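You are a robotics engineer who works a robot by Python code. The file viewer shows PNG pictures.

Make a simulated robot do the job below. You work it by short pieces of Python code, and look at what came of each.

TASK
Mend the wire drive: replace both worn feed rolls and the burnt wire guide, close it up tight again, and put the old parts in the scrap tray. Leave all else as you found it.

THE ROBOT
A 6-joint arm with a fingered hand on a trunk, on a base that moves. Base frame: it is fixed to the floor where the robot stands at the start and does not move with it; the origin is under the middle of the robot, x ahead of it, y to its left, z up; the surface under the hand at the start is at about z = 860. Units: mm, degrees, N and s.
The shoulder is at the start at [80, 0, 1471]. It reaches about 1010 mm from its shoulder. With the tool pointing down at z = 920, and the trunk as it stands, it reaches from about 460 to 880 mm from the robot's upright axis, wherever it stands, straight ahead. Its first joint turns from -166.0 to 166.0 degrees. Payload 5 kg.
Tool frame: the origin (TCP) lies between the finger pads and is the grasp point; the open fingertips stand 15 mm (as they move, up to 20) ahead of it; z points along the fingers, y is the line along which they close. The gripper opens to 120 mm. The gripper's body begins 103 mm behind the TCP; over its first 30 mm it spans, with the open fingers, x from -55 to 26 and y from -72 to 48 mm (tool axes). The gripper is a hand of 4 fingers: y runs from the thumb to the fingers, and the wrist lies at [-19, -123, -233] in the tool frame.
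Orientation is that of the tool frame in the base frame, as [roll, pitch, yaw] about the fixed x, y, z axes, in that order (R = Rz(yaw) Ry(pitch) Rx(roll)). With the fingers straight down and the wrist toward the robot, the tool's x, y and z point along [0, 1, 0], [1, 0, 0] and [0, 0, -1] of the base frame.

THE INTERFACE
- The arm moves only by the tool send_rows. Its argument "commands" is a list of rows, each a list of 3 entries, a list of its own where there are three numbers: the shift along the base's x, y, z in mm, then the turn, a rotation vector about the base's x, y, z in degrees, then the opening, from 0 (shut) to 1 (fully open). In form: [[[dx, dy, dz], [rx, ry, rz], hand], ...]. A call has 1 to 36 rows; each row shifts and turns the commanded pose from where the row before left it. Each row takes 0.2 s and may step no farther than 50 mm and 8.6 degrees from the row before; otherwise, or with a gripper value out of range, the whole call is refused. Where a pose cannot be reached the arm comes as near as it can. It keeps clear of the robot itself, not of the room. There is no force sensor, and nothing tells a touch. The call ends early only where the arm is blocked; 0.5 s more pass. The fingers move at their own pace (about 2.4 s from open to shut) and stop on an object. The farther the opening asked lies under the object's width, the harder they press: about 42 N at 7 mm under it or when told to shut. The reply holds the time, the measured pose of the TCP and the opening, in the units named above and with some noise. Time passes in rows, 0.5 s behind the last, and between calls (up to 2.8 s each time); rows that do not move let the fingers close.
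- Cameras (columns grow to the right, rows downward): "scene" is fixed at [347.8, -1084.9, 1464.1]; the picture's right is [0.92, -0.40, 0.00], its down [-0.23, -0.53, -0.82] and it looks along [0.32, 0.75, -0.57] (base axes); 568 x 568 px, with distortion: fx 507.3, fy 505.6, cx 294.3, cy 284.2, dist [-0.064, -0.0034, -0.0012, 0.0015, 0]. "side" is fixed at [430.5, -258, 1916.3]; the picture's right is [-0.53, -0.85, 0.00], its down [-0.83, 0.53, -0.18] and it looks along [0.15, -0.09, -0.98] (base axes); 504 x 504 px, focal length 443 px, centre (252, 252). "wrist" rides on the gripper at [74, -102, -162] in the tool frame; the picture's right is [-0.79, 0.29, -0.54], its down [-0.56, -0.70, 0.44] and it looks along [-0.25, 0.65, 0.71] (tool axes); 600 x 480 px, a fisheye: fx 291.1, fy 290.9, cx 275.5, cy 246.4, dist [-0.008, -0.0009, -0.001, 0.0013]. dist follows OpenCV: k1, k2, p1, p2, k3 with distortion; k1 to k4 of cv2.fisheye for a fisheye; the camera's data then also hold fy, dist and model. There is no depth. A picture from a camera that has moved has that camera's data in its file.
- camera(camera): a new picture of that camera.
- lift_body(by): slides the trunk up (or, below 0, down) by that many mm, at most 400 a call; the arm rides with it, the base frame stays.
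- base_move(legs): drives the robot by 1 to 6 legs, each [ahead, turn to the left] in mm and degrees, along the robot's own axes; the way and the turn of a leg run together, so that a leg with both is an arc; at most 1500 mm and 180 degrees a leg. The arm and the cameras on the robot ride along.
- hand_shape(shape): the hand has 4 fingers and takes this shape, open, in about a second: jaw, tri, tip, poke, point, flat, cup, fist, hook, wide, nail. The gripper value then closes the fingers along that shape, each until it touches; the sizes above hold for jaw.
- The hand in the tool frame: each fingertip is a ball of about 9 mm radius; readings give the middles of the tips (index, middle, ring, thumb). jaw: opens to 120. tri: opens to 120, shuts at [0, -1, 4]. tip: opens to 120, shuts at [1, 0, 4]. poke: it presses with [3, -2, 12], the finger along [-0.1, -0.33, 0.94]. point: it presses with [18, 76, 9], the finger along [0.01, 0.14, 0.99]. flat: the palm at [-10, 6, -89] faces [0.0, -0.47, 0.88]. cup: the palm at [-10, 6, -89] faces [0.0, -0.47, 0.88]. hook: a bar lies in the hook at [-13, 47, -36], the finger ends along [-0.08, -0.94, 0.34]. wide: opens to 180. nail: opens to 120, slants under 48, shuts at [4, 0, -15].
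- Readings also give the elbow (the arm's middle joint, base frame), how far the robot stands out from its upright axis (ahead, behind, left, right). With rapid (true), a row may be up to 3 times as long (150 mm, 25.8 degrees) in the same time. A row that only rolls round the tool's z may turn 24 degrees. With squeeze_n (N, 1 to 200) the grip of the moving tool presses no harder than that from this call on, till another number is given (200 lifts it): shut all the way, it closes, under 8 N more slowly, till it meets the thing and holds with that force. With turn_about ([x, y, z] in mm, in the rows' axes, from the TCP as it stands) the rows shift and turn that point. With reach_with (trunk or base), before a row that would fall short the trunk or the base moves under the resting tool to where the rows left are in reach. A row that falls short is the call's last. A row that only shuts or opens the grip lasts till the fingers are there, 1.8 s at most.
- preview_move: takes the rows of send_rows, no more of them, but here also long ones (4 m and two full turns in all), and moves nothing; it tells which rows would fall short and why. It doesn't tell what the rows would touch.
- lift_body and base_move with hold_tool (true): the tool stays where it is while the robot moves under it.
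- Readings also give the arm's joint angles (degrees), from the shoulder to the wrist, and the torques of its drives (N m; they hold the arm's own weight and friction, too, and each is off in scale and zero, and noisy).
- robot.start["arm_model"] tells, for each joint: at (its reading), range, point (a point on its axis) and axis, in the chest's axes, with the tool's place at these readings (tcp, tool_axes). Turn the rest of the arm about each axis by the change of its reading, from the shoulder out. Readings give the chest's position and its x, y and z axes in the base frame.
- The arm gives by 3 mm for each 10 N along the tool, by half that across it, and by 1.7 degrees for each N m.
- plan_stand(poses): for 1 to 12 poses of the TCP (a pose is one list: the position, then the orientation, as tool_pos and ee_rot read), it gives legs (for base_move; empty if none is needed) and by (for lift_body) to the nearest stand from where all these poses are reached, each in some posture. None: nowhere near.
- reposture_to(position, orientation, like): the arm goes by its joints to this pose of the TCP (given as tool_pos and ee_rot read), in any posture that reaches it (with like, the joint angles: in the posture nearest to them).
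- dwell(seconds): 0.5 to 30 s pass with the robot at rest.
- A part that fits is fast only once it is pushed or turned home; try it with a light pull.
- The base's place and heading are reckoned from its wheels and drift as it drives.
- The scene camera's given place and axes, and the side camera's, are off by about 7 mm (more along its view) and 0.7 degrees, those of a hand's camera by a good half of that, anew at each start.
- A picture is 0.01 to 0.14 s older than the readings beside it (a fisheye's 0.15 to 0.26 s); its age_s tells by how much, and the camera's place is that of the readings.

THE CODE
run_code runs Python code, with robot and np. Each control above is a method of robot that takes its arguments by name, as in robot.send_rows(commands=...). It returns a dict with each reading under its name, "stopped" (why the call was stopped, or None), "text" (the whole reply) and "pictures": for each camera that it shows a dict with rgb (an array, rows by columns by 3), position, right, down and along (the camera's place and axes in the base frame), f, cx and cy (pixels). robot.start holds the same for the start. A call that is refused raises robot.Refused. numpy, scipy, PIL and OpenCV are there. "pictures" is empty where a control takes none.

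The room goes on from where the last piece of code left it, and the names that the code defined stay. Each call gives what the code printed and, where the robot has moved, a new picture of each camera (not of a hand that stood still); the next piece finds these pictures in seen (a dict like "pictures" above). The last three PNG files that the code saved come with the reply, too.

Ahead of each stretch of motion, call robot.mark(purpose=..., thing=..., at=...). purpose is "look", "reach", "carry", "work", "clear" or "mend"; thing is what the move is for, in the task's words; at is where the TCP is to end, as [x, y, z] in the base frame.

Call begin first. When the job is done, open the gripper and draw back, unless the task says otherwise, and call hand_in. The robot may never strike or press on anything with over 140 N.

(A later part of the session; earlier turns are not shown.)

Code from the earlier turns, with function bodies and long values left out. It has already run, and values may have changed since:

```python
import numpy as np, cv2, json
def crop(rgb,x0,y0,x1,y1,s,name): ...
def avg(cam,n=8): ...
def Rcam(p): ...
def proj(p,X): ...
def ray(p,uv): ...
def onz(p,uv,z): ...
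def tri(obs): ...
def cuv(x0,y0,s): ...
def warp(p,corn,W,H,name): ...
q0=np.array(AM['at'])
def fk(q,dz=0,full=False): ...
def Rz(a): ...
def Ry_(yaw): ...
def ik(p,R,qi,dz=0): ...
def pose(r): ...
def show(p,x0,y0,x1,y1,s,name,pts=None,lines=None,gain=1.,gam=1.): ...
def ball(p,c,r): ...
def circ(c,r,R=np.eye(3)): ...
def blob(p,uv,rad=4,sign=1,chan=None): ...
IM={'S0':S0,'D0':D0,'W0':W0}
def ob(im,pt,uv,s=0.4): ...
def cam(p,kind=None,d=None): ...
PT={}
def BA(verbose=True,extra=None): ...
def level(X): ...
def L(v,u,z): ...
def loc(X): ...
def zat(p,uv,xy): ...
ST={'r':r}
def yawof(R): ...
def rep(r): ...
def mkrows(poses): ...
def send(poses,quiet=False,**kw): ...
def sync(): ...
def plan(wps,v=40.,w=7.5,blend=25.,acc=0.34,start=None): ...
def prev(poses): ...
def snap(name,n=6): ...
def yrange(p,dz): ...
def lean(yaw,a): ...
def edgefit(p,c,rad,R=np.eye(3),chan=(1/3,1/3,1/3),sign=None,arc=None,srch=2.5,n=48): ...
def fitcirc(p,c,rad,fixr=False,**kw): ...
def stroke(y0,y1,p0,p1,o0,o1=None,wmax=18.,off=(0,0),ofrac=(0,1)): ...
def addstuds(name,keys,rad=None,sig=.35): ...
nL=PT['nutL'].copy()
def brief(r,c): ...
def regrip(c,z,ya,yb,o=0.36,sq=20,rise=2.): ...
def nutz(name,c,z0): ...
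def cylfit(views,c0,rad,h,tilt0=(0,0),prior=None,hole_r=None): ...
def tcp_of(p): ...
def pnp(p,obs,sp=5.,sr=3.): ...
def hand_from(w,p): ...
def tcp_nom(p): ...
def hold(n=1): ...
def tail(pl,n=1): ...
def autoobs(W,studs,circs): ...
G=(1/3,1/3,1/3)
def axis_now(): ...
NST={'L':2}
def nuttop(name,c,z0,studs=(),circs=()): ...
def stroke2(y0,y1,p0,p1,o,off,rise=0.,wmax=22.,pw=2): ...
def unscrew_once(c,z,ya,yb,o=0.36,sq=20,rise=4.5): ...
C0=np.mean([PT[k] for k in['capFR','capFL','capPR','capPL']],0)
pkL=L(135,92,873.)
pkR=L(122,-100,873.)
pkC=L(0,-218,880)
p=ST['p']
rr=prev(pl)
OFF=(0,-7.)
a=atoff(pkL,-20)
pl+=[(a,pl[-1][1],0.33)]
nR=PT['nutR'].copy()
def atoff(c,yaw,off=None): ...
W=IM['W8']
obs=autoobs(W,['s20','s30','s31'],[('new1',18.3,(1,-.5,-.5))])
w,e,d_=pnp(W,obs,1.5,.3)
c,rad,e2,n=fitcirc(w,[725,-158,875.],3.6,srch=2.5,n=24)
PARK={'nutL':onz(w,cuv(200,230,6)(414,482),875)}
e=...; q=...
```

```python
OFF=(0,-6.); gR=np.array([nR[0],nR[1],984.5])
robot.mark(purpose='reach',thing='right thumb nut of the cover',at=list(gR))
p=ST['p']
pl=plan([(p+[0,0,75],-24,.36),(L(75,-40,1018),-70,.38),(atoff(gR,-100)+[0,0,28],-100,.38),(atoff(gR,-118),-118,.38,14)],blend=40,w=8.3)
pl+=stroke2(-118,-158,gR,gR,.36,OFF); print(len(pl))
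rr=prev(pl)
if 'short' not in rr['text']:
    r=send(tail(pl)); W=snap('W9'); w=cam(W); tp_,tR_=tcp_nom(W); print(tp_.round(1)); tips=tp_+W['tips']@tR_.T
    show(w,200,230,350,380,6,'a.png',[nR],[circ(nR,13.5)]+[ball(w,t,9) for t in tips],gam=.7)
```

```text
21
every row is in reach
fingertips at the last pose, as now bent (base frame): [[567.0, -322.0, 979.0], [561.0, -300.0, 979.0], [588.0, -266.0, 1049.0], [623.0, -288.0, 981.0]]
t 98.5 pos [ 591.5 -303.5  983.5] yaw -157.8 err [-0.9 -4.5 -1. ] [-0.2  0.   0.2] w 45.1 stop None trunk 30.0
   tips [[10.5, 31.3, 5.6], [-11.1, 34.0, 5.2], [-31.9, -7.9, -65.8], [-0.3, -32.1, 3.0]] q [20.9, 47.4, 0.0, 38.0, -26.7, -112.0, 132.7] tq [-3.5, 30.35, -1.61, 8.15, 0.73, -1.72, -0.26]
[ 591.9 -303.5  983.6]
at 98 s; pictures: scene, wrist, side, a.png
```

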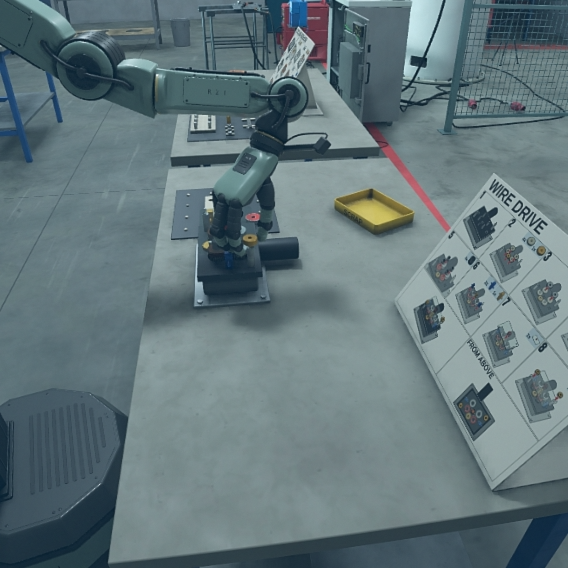

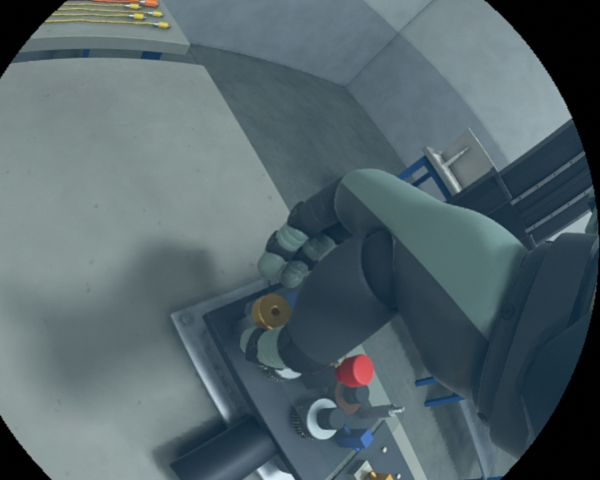

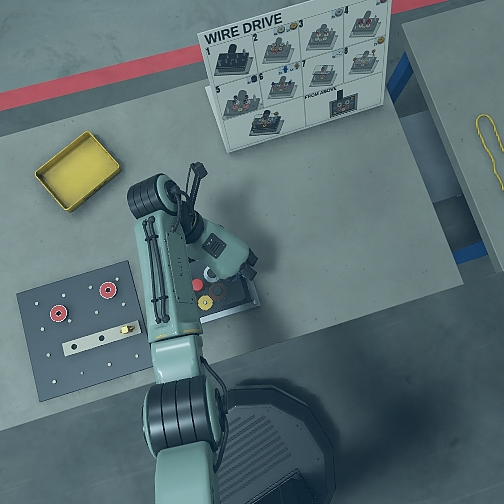

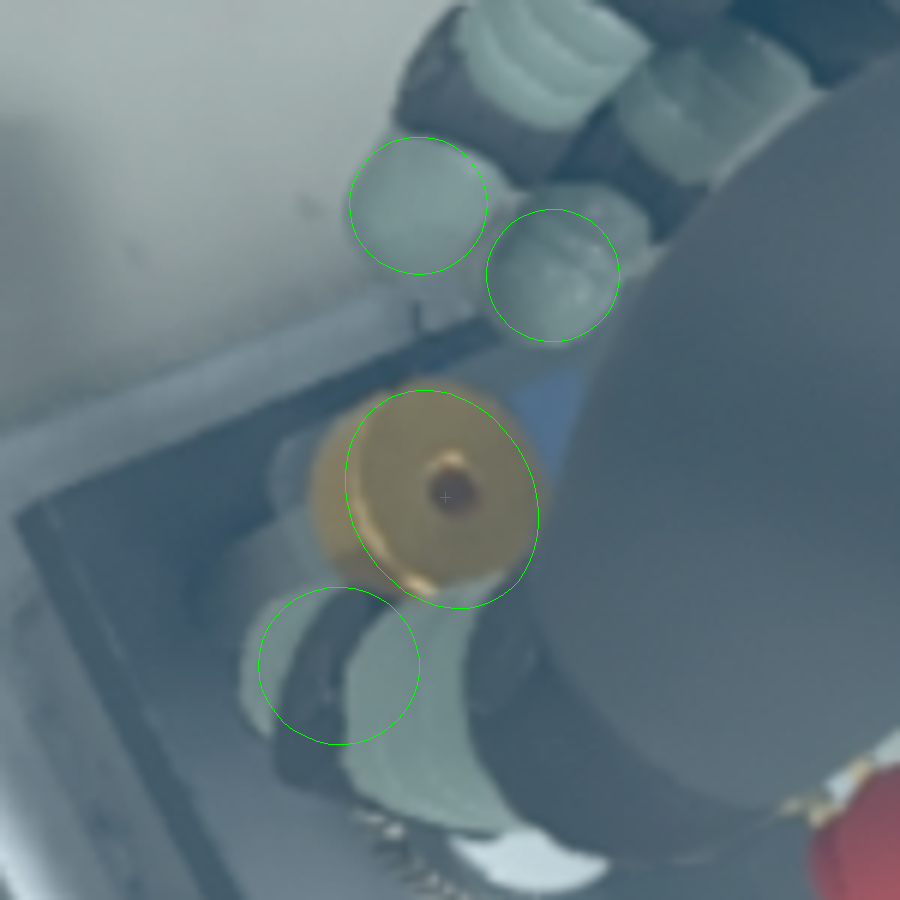

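```python
robot.mark(purpose='work',thing='right thumb nut: unscrew',at=list(gR))
gR[2]=986.; a=atoff(gR,-158)
pl=[(a,ST['R'],.36),(a,ST['R'],0.),(a,ST['R'],0.)]+stroke2(-158,82,gR,gR-[0,0,.5],0.,OFF,0,18)
rr=prev(pl)
if 'short' not in rr['text']:
    r=send(tail(pl),squeeze_n=32); brief(r,nR); NST['R']=1
    X=nuttop('Wx',nR,985.3); nutz('Wx',nR,X[2])
```

```text
every row is in reach
fingertips at the last pose, as now bent (base frame): [[592.0, -260.0, 981.0], [614.0, -260.0, 981.0], [630.0, -304.0, 1051.0], [594.0, -324.0, 983.0]]
t 104.3 pos [ 592.4 -284.3  987.4] yaw 81.8 err [-6.4  6.6  1.9] [ 0.8  0.6 -0.2] w 1.5 stop None trunk 30.0
   tips [[12.8, 7.9, 6.0], [-11.6, 7.2, 0.4], [-33.3, -4.8, -77.3], [14.4, -0.2, -0.8]] q [38.6, 48.0, 0.0, 36.8, 32.7, -104.3, -117.4] tq [3.87, 38.24, -1.44, 12.35, -0.31, 3.58, -0.93]
   tip r/z: [(28.1, 981.7), (19.3, 986.9), (24.4, 988.4)]
   nut top [ 597.9 -296.8  982.2] 2.18 tcp [ 593.7 -283.9  986. ] cmd [ 598.8 -290.9  985.5]
nut [ 598.  -296.9  982.2] 2.2 0.15
at 104 s; pictures: scene, wrist, side, a.png
```

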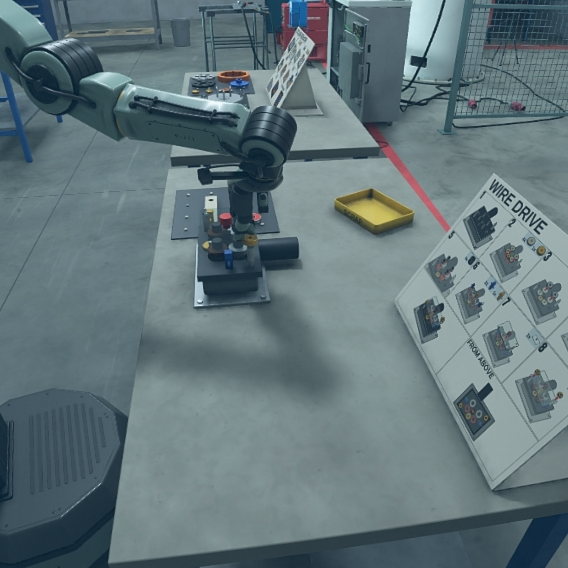

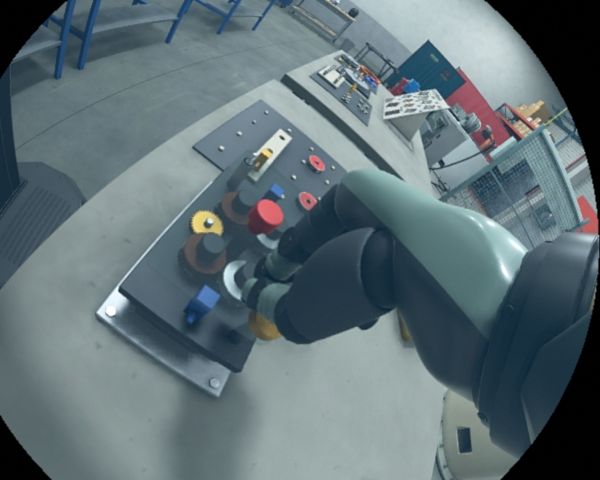

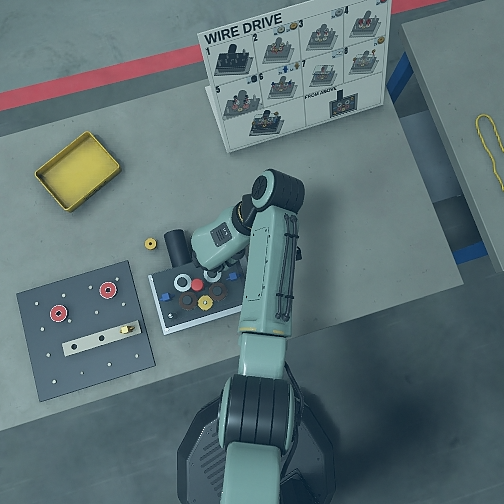

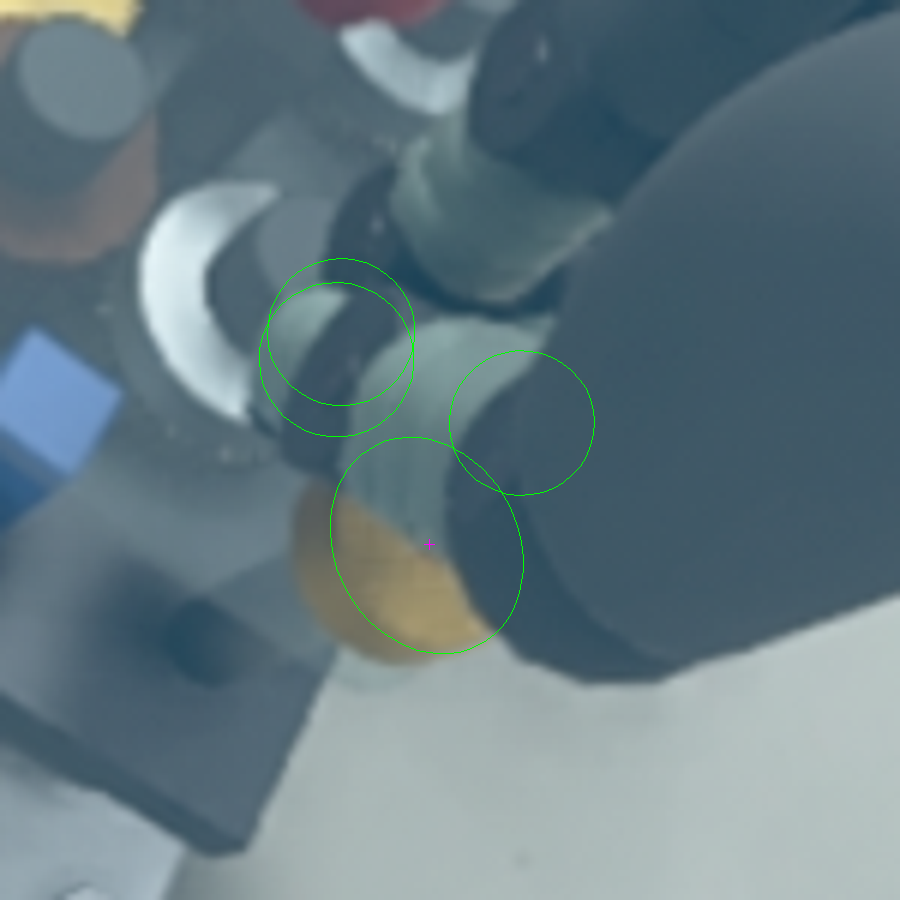

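```python
robot.mark(purpose='mend',thing='right thumb nut: grip anew',at=[float(nR[0]),float(nR[1]),984.])
p=ST['p']; R=ST['R']; OFF=(0,-4.)
pl=[(p+[-2,2,4],R,0.1),(p+[-2,2,10],R,0.25),(p+[-1,1,15],R,0.38),(p+[0,0,16],R,0.38),(p+[0,0,16],R,0.38)]
g0=p+[0,0,16]+R@np.array([0,-4.,0]); g=np.array([nR[0],nR[1],983.8])
pl+=stroke2(82,-100,g0,g+[0,0,8],.38,OFF)
a=atoff(g,-100); R=Ry_(-100)
pl+=[(a+[0,0,4],R,.36),(a+[0,0,1],R,.36),(a,R,.36)]
r=send(tail(pl)); brief(r,nR)
W=snap('W10'); w=cam(W); tp_,tR_=tcp_nom(W); print(tp_.round(1),ST['p'].round(1)); tips=tp_+W['tips']@tR_.T
show(w,200,230,350,380,6,'a.png',[nR],[circ(nR,13.5)]+[ball(w,t,9) for t in tips],gam=.7)
c,rad,e2,n=fitcirc(w,nR,3.4,srch=2.5,n=24); print(c,rad,zat(w,proj(w,c)[0],nR))
```

```text
t 109.0 pos [ 597.5 -301.5  985. ] yaw -99.9 err [ 0.3 -0.8  1.2] [ 0.1 -0.2  0.1] w 41.6 stop None trunk 30.0
   tips [[11.0, 30.2, 4.7], [-11.3, 30.2, 4.7], [-33.3, -9.6, -65.5], [-0.3, -31.5, 4.1]] q [18.9, 25.3, 0.0, 78.2, -36.5, -95.3, 74.8] tq [0.39, 23.87, -0.96, 10.23, -1.17, 0.31, -0.16]
   tip r/z: [(36.7, 980.3), (36.6, 980.2), (26.8, 981.0)]
[ 598.5 -303.2  984.9] [ 597.2 -300.7  983.8]
[ 596.96790382 -296.94451912  984.31390483] 3.1039048574469206 [ 597.5 -296.4  985.4]
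at 109 s; pictures: scene, wrist, side, a.png
```

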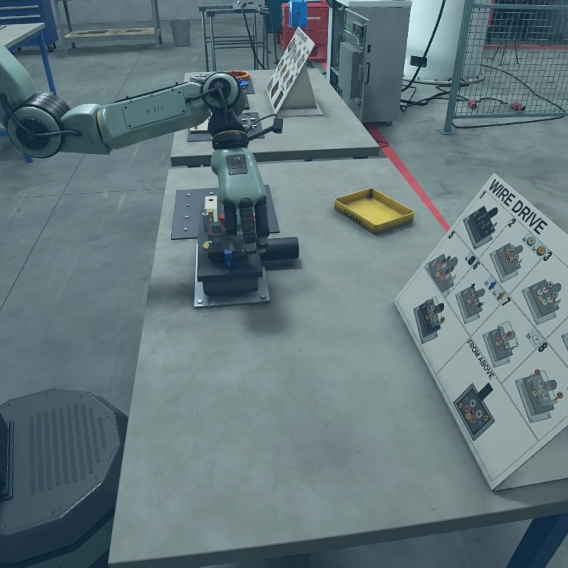

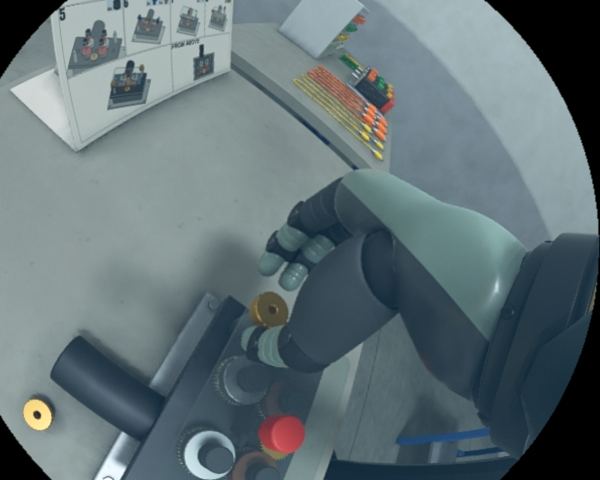

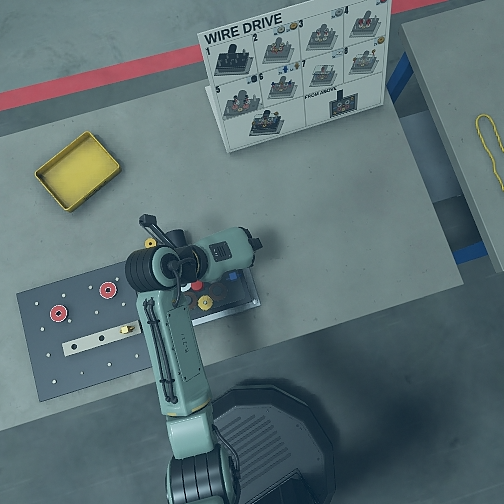

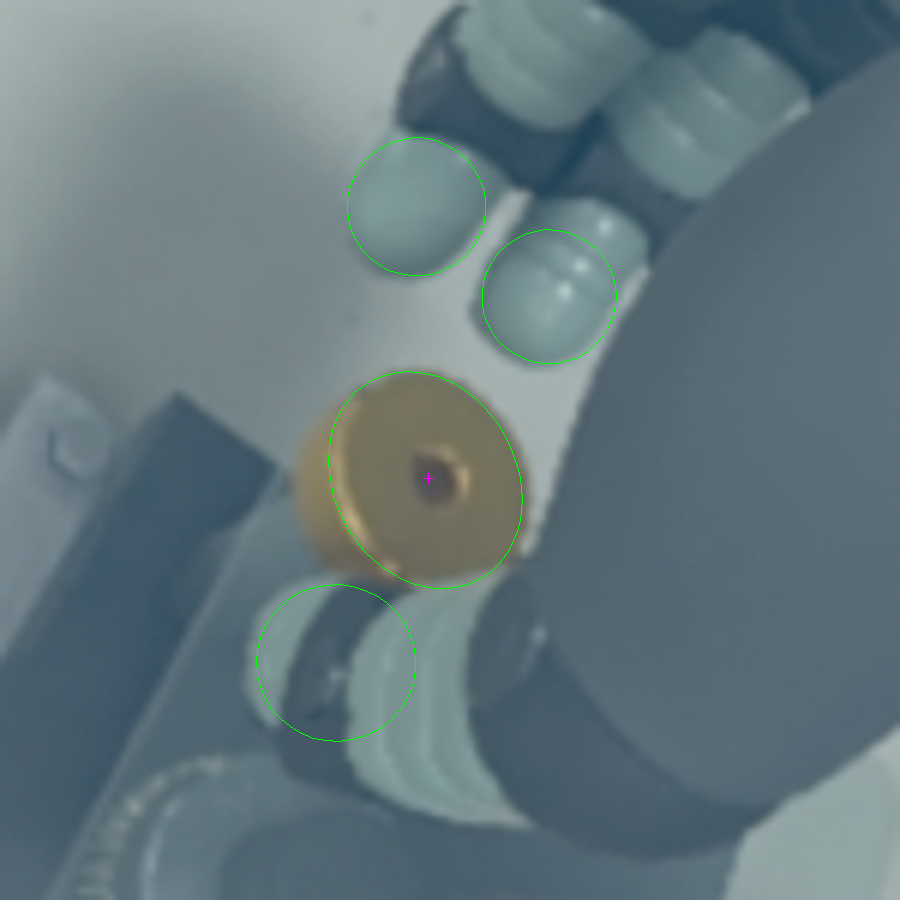

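```python
W=IM['W10']; w=cam(W)
obs=autoobs(W,[],[('capPL',10,G),('knob',12.3,(1,-.5,-.5))])
PT['pkL']=PARK['nutL']
show(w,0,270,330,480,3.5,'a.png',[PT[k] for k in PT if k[:3]!='tip'],None,gam=.7)
```

```text
capPL [-1.9   0.76  0.  ] 10.37 0.25 45
    knob [0.34 1.44 0.  ] 12.84 0.06 47
at 109 s; pictures: a.png
```

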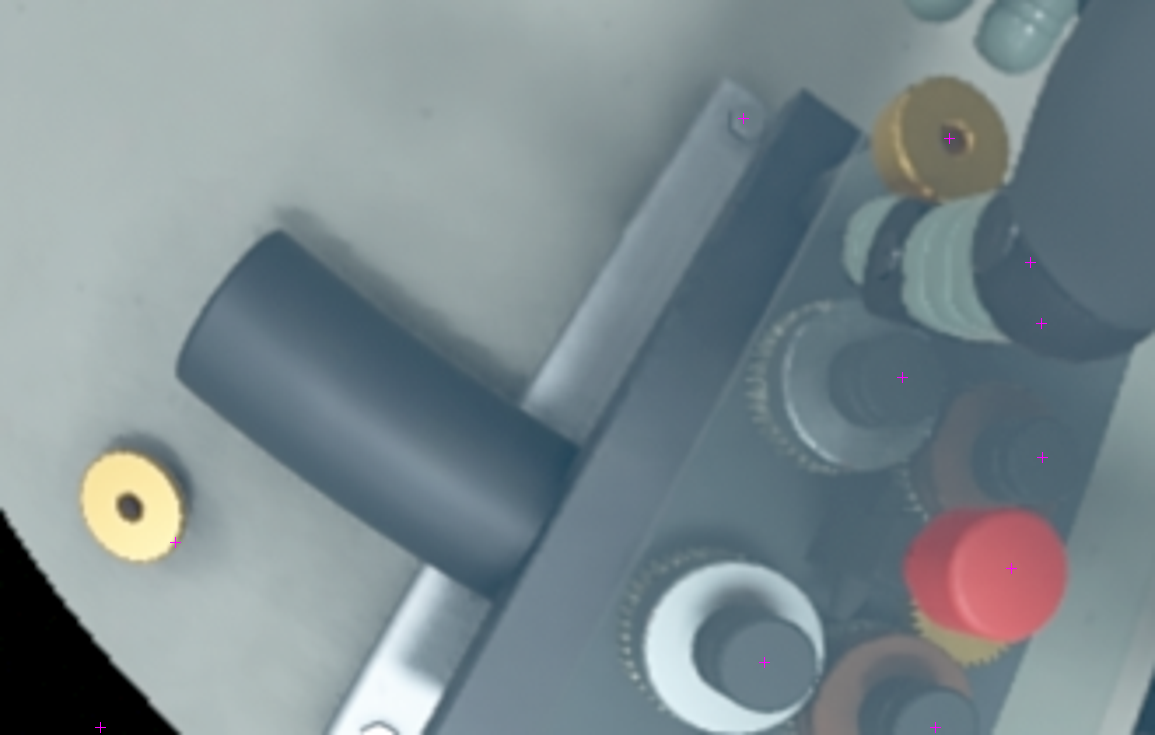

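```python
ST['p']=ST['p']+[0.8,-2.0,0.5]
OFF=(0.5,-5.5); g=np.array([nR[0],nR[1],984.2])
robot.mark(purpose='work',thing='right thumb nut: unscrew',at=list(g))
a=atoff(g,-100); R=Ry_(-100)
pl=[(a,R,.33),(a,R,0.),(a,R,0.),(a,R,0.)]+stroke2(-100,-45,g,g,0.,OFF,0,10)
r=send(pl,squeeze_n=45); brief(r,nR)
W=snap('Wx'); w=cam(W); tp_,tR_=tcp_nom(W); print(tp_.round(1),ST['p'].round(1)); tips=tp_+W['tips']@tR_.T
show(w,200,230,350,380,6,'a.png',[nR],[circ(nR,13.5)]+[ball(w,t,9) for t in tips],gam=.7)
```

```text
t 112.2 pos [ 596.5 -295.5  984.9] yaw -45.0 err [-5.   5.5  0.7] [ 0.3 -0.   0. ] w 20.5 stop None trunk 30.0
   tips [[11.8, 15.1, 3.0], [-13.8, 13.1, 1.1], [-34.0, -5.3, -78.0], [1.6, -19.3, 2.7]] q [28.3, 14.5, 0.0, 94.2, -10.2, -73.4, 16.4] tq [1.63, 26.29, -1.66, 11.78, -0.87, 4.07, 0.04]
   tip r/z: [(17.6, 981.9), (17.8, 983.7), (21.3, 982.3)]
[ 597.2 -297.6  983.1] [ 601.5 -301.   984.2]
at 112 s; pictures: scene, wrist, side, a.png
```

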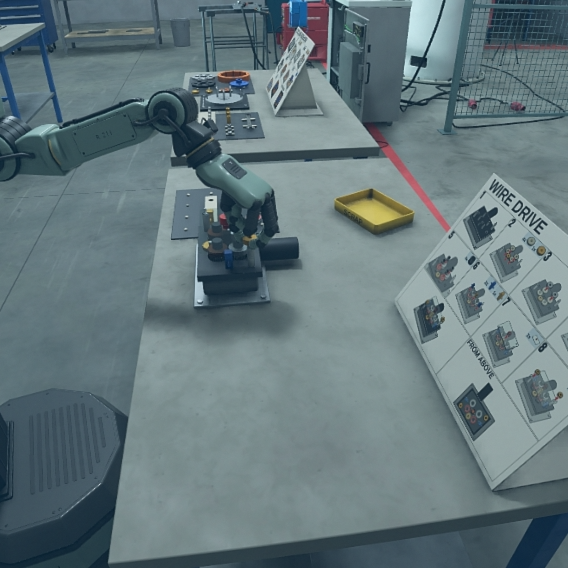

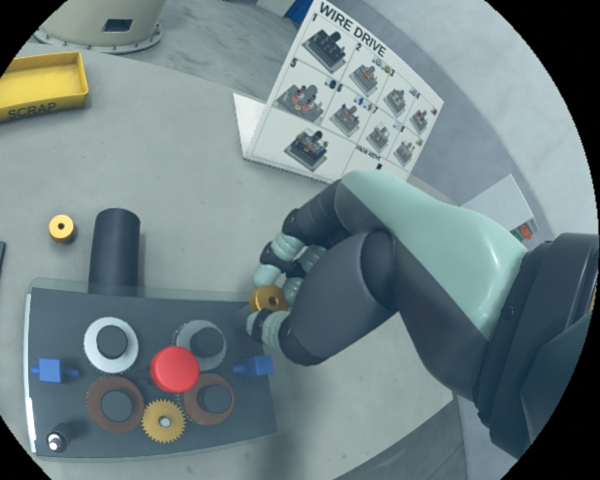

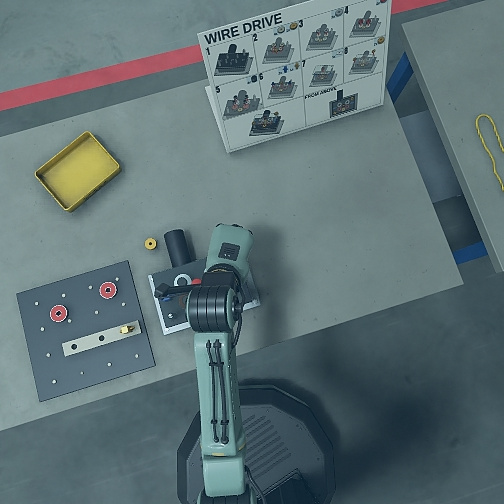

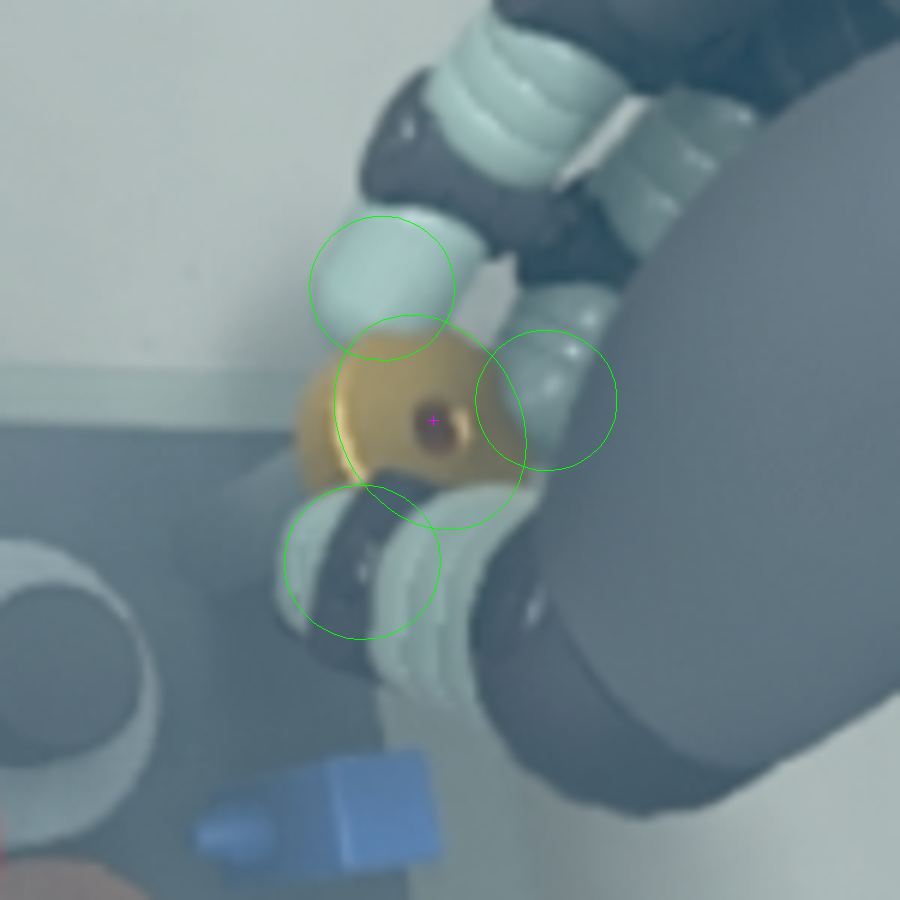

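```python
W11=snap('W11',10)
OFF=(0,-6.); g2=g+[0,0,1.5]
r=send(tail(stroke2(-45,82,g,g2,0.,OFF,2,20)),squeeze_n=20); brief(r,nR); X=nuttop('Wx',nR,985.8); NST['R']=2
def unscrew_once(c,z,ya,yb,o=0.38,sq=20,rise=4.5):
    g=np.array([c[0],c[1],z])
    pl=[(ST['p'],ST['R'],o)]+stroke2(yawof(ST['R']),ya,axis_now(),g,o,OFF)
    pl+=[(pl[-1][0],pl[-1][1],0.)]
    s=tail(stroke2(ya,yb,g,g,0.,OFF,rise,20),1)
    if len(pl+s)<=36: r=send(pl+s,squeeze_n=sq)
    else: send(pl,squeeze_n=sq); r=send(s)
    brief(r,c)
    return r['tool_pos'][2]-ST['p'][2]
e=unscrew_once(nR,986.8,-150,82); NST['R']+=1; X=nuttop('Wx',nR,987); nutz('Wx',nR,X[2])
```

```text
t 114.5 pos [ 595.4 -295.4  986.2] yaw 81.7 err [-3.4 -4.5 -1.5] [-0.2  0.  -0.3] w 22.7 stop None trunk 30.0
   tips [[10.4, 16.1, 3.1], [-12.0, 15.4, 1.8], [-34.0, -5.3, -78.0], [1.5, -20.9, 3.0]] q [38.9, 47.9, 0.0, 37.9, 32.1, -104.1, -117.7] tq [-6.34, 28.03, -1.13, 6.87, 3.59, -2.57, 0.18]
   tip r/z: [(21.5, 983.0), (18.9, 984.3), (20.3, 983.3)]
   nut top [ 596.  -295.   985.6] 3.76 tcp [ 595.7 -294.   986.5] cmd [ 598.8 -290.9  987.7]
t 124.5 pos [ 596.7 -291.1  987.4] yaw 82.0 err [-2.1 -0.2 -3.9] [ 0.1 -0.6  0. ] w 13.4 stop None trunk 30.0
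   tips [[11.7, 10.3, 5.0], [-11.3, 11.8, 5.1], [-33.1, -5.2, -78.1], [0.2, -23.9, 3.5]] q [38.9, 47.5, 0.0, 38.7, 32.6, -104.4, -117.9] tq [-2.06, 33.02, -1.4, 10.34, 2.2, -0.74, -0.1]
   tip r/z: [(20.9, 982.3), (19.7, 982.5), (18.5, 983.8)]
   nut top [ 597.1 -296.   985.3] 3.69 tcp [ 597.2 -291.4  987.3] cmd [ 598.8 -290.9  991.3]
nut [ 597.1 -296.   985.4] 3.8 0.13
at 125 s; pictures: scene, wrist, side, a.png
```

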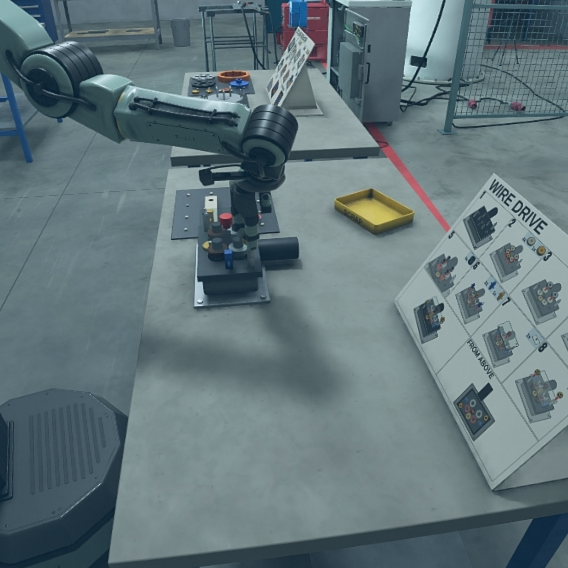

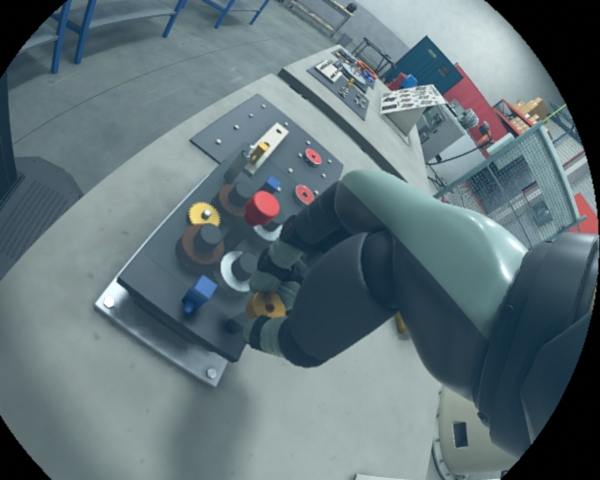

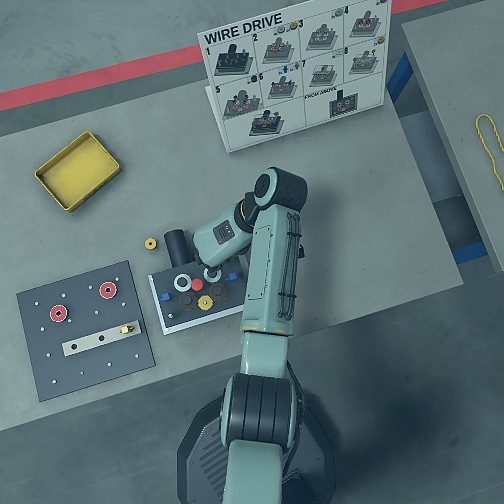

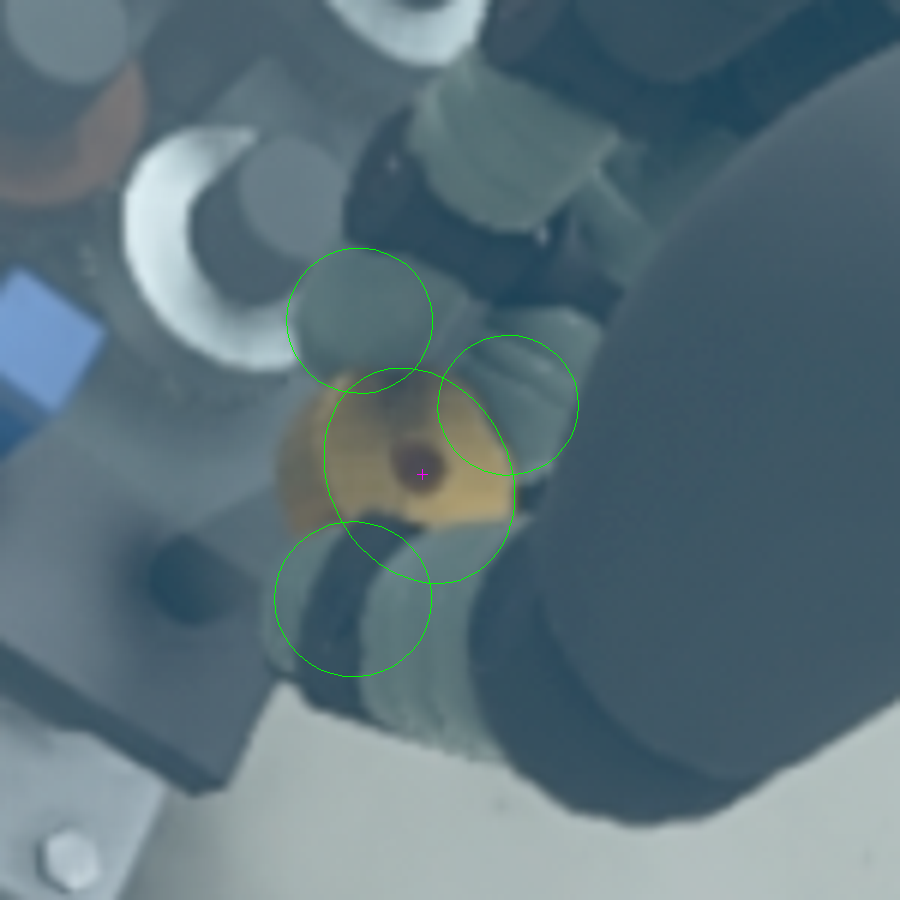

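```python
z=987.
for i in range(3):
    e=unscrew_once(nR,z,-150,82,rise=5); NST['R']+=1; X=nuttop('Wx',nR,X[2]+(1 if e<-1.8 else 5)); z=max(987,X[2]+.3)
    if e>-1.8: break
print(NST); nutz('Wx',nR,X[2])
```

```text
t 135.3 pos [ 597.8 -291.1  988.9] yaw 82.1 err [-1.  -0.2 -3.1] [ 0.2 -0.7  0.1] w 12.6 stop None trunk 30.0
   tips [[10.9, 11.1, 4.6], [-11.0, 8.7, 4.2], [-33.1, -5.2, -78.1], [0.9, -25.6, 3.6]] q [38.7, 47.6, 0.0, 38.6, 32.8, -104.4, -117.9] tq [-2.61, 34.95, -1.33, 11.02, 2.95, -0.88, -0.06]
   tip r/z: [(20.5, 984.2), (17.6, 984.9), (20.0, 985.2)]
   nut top [ 597.2 -296.1  986.9] 3.68 tcp [ 599.5 -289.7  988. ] cmd [ 598.8 -290.9  992. ]
t 145.6 pos [ 596.5 -290.4  990.3] yaw 82.2 err [-2.3  0.5 -1.9] [ 0.1 -0.3  0.2] w 12.3 stop None trunk 30.0
   tips [[11.3, 10.2, 5.1], [-11.3, 9.9, 5.0], [-33.1, -5.2, -78.1], [-0.2, -25.0, 3.0]] q [38.7, 47.7, 0.0, 38.7, 32.6, -104.7, -117.8] tq [-2.19, 35.94, -1.4, 10.61, 2.62, -0.04, -0.33]
   tip r/z: [(21.2, 985.2), (18.4, 985.4), (19.0, 987.3)]
   nut top [ 597.1 -296.   985.6] 3.79 tcp [ 597.1 -290.7  989.5] cmd [ 598.8 -290.9  992.2]
t 156.1 pos [ 596.7 -291.   987.8] yaw 82.3 err [-2.1 -0.1 -4.2] [-0.  -0.3  0.3] w 15.9 stop None trunk 30.0
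   tips [[11.3, 11.3, 3.8], [-11.6, 11.1, 3.6], [-33.8, -6.2, -77.8], [-0.2, -23.8, 2.4]] q [38.7, 47.5, 0.0, 38.8, 32.4, -104.7, -118.0] tq [-2.71, 34.96, -1.83, 10.05, 3.1, -1.04, -0.11]
   tip r/z: [(21.5, 983.9), (19.3, 984.3), (18.3, 985.4)]
   nut top [ 596.7 -295.6  987.7] 3.88 tcp [ 596.9 -290.8  988. ] cmd [ 598.8 -290.9  992. ]
{'L': 9, 'R': 6}
nut [ 596.7 -295.6  987.7] 3.86 0.07
at 156 s; pictures: scene, wrist, side, a.png
```

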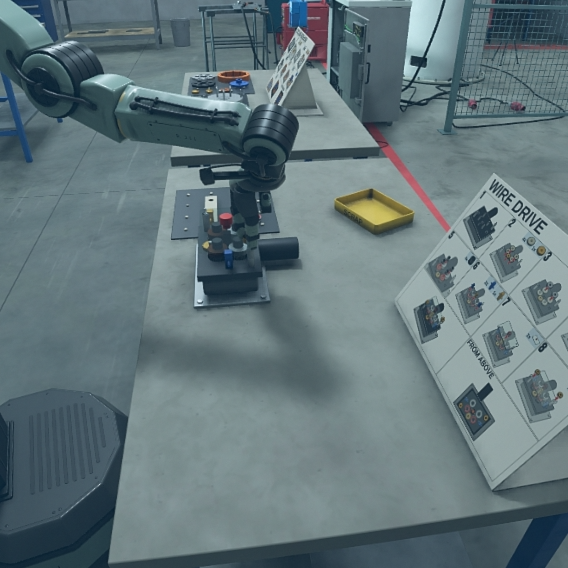

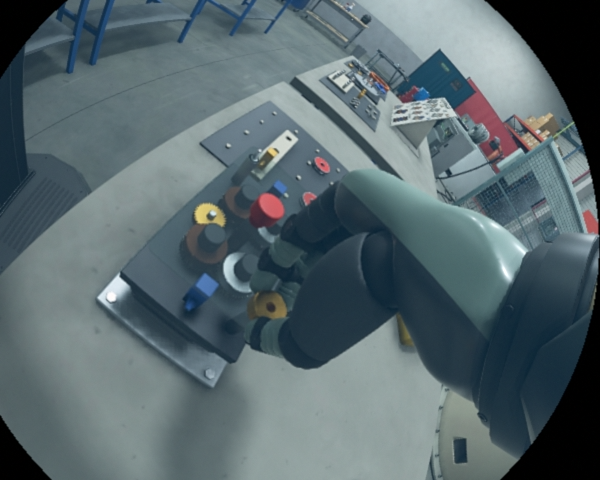

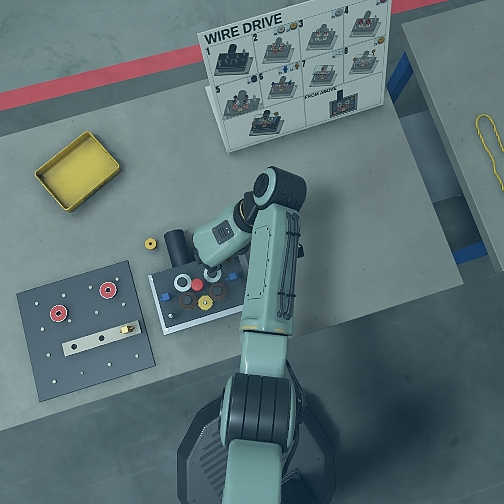

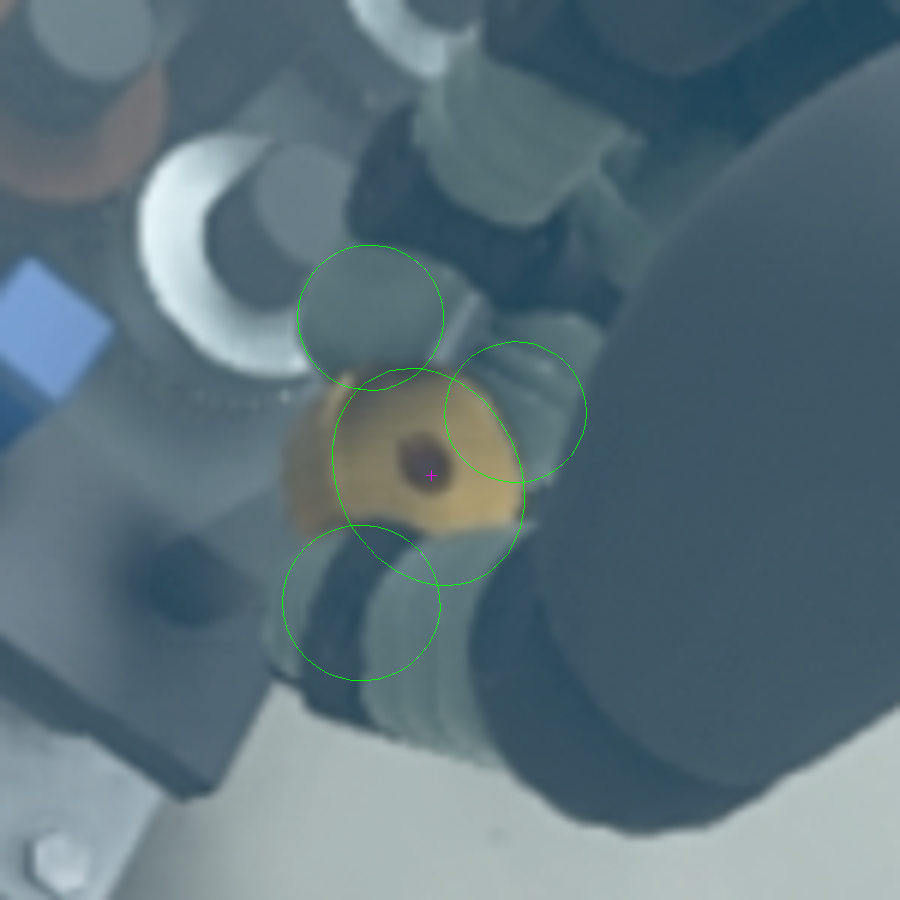

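```python
z=988.3
for i in range(3):
    e=unscrew_once(nR,z,-150,82,rise=6); NST['R']+=1; X=nuttop('Wx',nR,X[2]+(1 if e<-1.8 else 5)); z+=.9
    if e>-2.2: break
print(NST); nutz('Wx',nR,X[2])
```

```text
t 167.8 pos [ 598.9 -289.6  993.6] yaw 82.1 err [ 0.1  1.3 -0.7] [-0.  -0.1  0.1] w 13.0 stop None trunk 30.0
   tips [[11.9, 9.8, 4.8], [-10.8, 11.6, 5.1], [-32.5, -4.7, -76.9], [-1.9, -25.9, 3.1]] q [38.5, 47.5, 0.0, 39.6, 32.5, -105.4, -116.9] tq [-0.17, 28.52, -1.28, 8.19, 1.22, -0.71, -0.13]
   tip r/z: [(20.8, 988.8), (21.7, 988.5), (18.7, 990.5)]
   nut top [ 597.2 -296.1  994.6] 3.81 tcp [ 596.6 -289.6  994.1] cmd [ 598.8 -290.9  994.3]
{'L': 9, 'R': 7}
nut [ 597.2 -296.1  994.6] 3.77 0.07
at 168 s; pictures: scene, wrist, side, a.png
```

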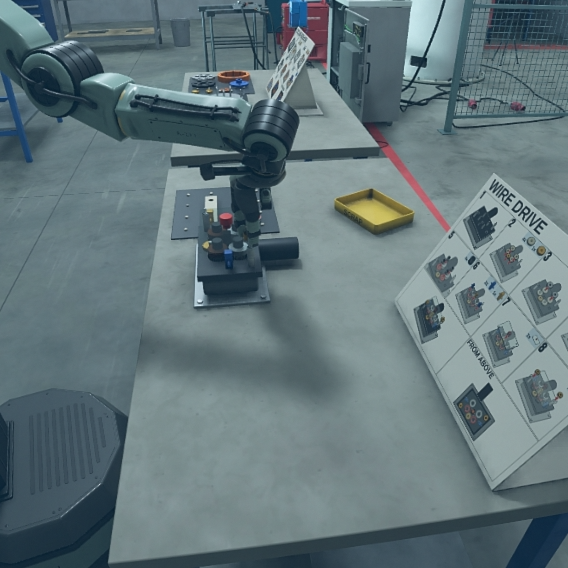

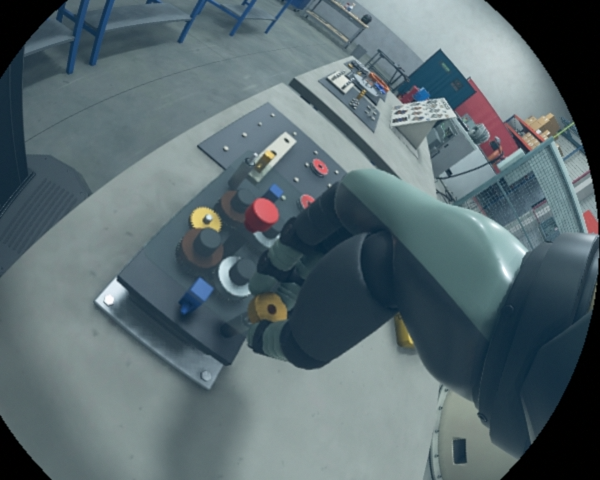

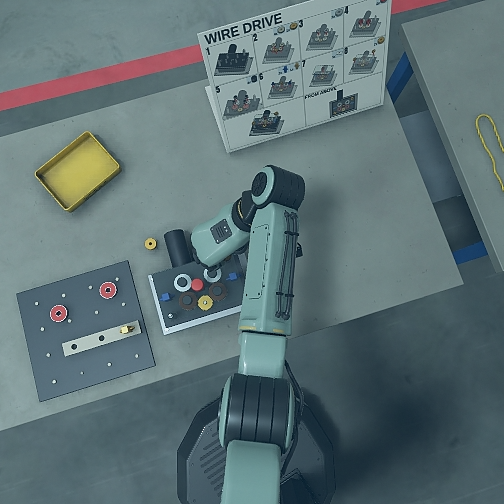

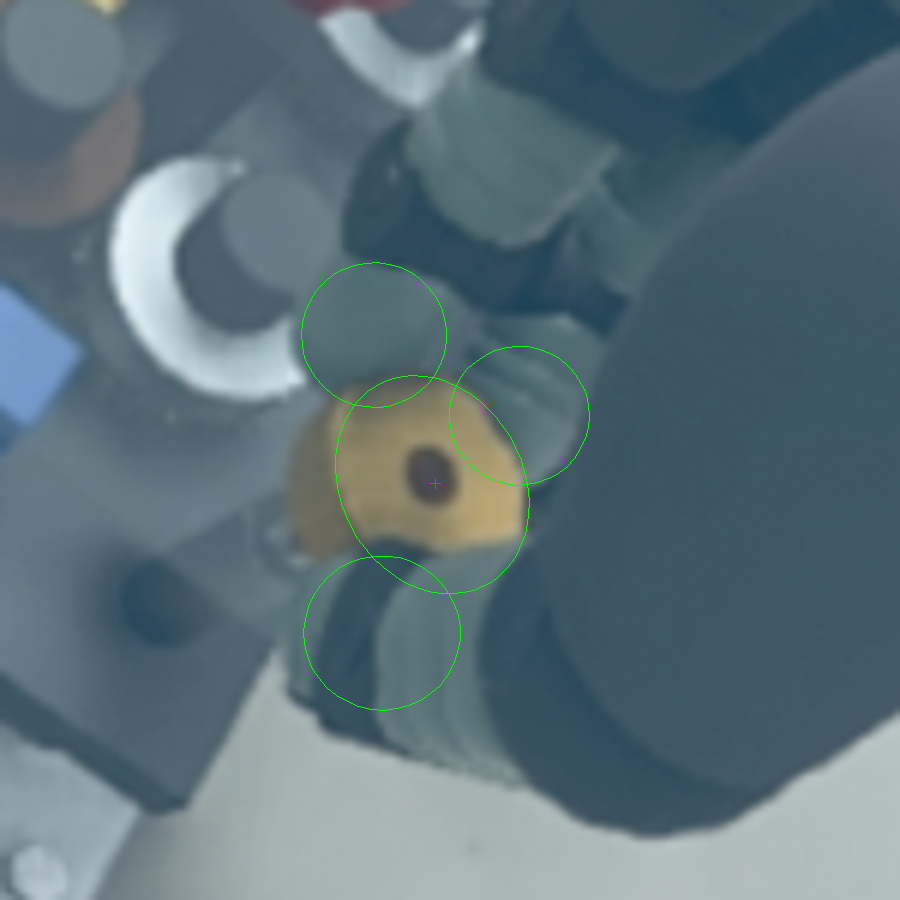

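```python
pkR=L(120,-140,875.); OFF=(0,-7.)
robot.mark(purpose='carry',thing='right thumb nut, to be laid by on the table',at=list(pkR))
p=ST['p']; a=atoff(pkR,-30)
pl=plan([(p+[0,0,10],80,0,10),(p+[8,-8,28],60,0,20),(a+[-5,5,110],5,0),(a+[0,0,22],-30,0),(a,-30,0,10)],blend=30,w=8.3); print(len(pl))
pl+=[(a,pl[-1][1],0.42)]
rr=prev(pl)
if 'short' not in rr['text']:
    r=send(pl); W=snap('W12'); w=cam(W); print(tcp_nom(W)[0].round(1))
    show(w,200,230,350,380,6,'a.png',[pkR],[circ(pkR,13.5)],gam=.7)
    w=cam(W11); show(w,10,260,310,480,4,'b.png',[PT[k] for k in PT if k[:3]!='tip'],None,gam=.7)
```

```text
19
every row is in reach
fingertips at the last pose, as now bent (base frame): [[674.0, -378.0, 869.0], [664.0, -398.0, 869.0], [639.0, -409.0, 952.0], [636.0, -371.0, 871.0]]
t 174.2 pos [ 659.5 -383.2  875. ] yaw -30.1 err [-1.8  0.1  0. ] [-0.1 -0.3 -0.1] w 46.5 stop None trunk 30.0
   tips [[10.9, 35.6, 5.0], [-12.0, 34.1, 3.3], [-33.3, -8.9, -65.7], [0.2, -33.3, 3.9]] q [36.1, 31.1, 0.0, 49.7, 5.1, -43.9, -8.4] tq [-0.86, 25.41, -1.42, 8.72, 0.18, 0.87, -0.12]
[ 659.8 -383.2  875. ]
at 174 s; pictures: scene, wrist, side, a.png, b.png
```

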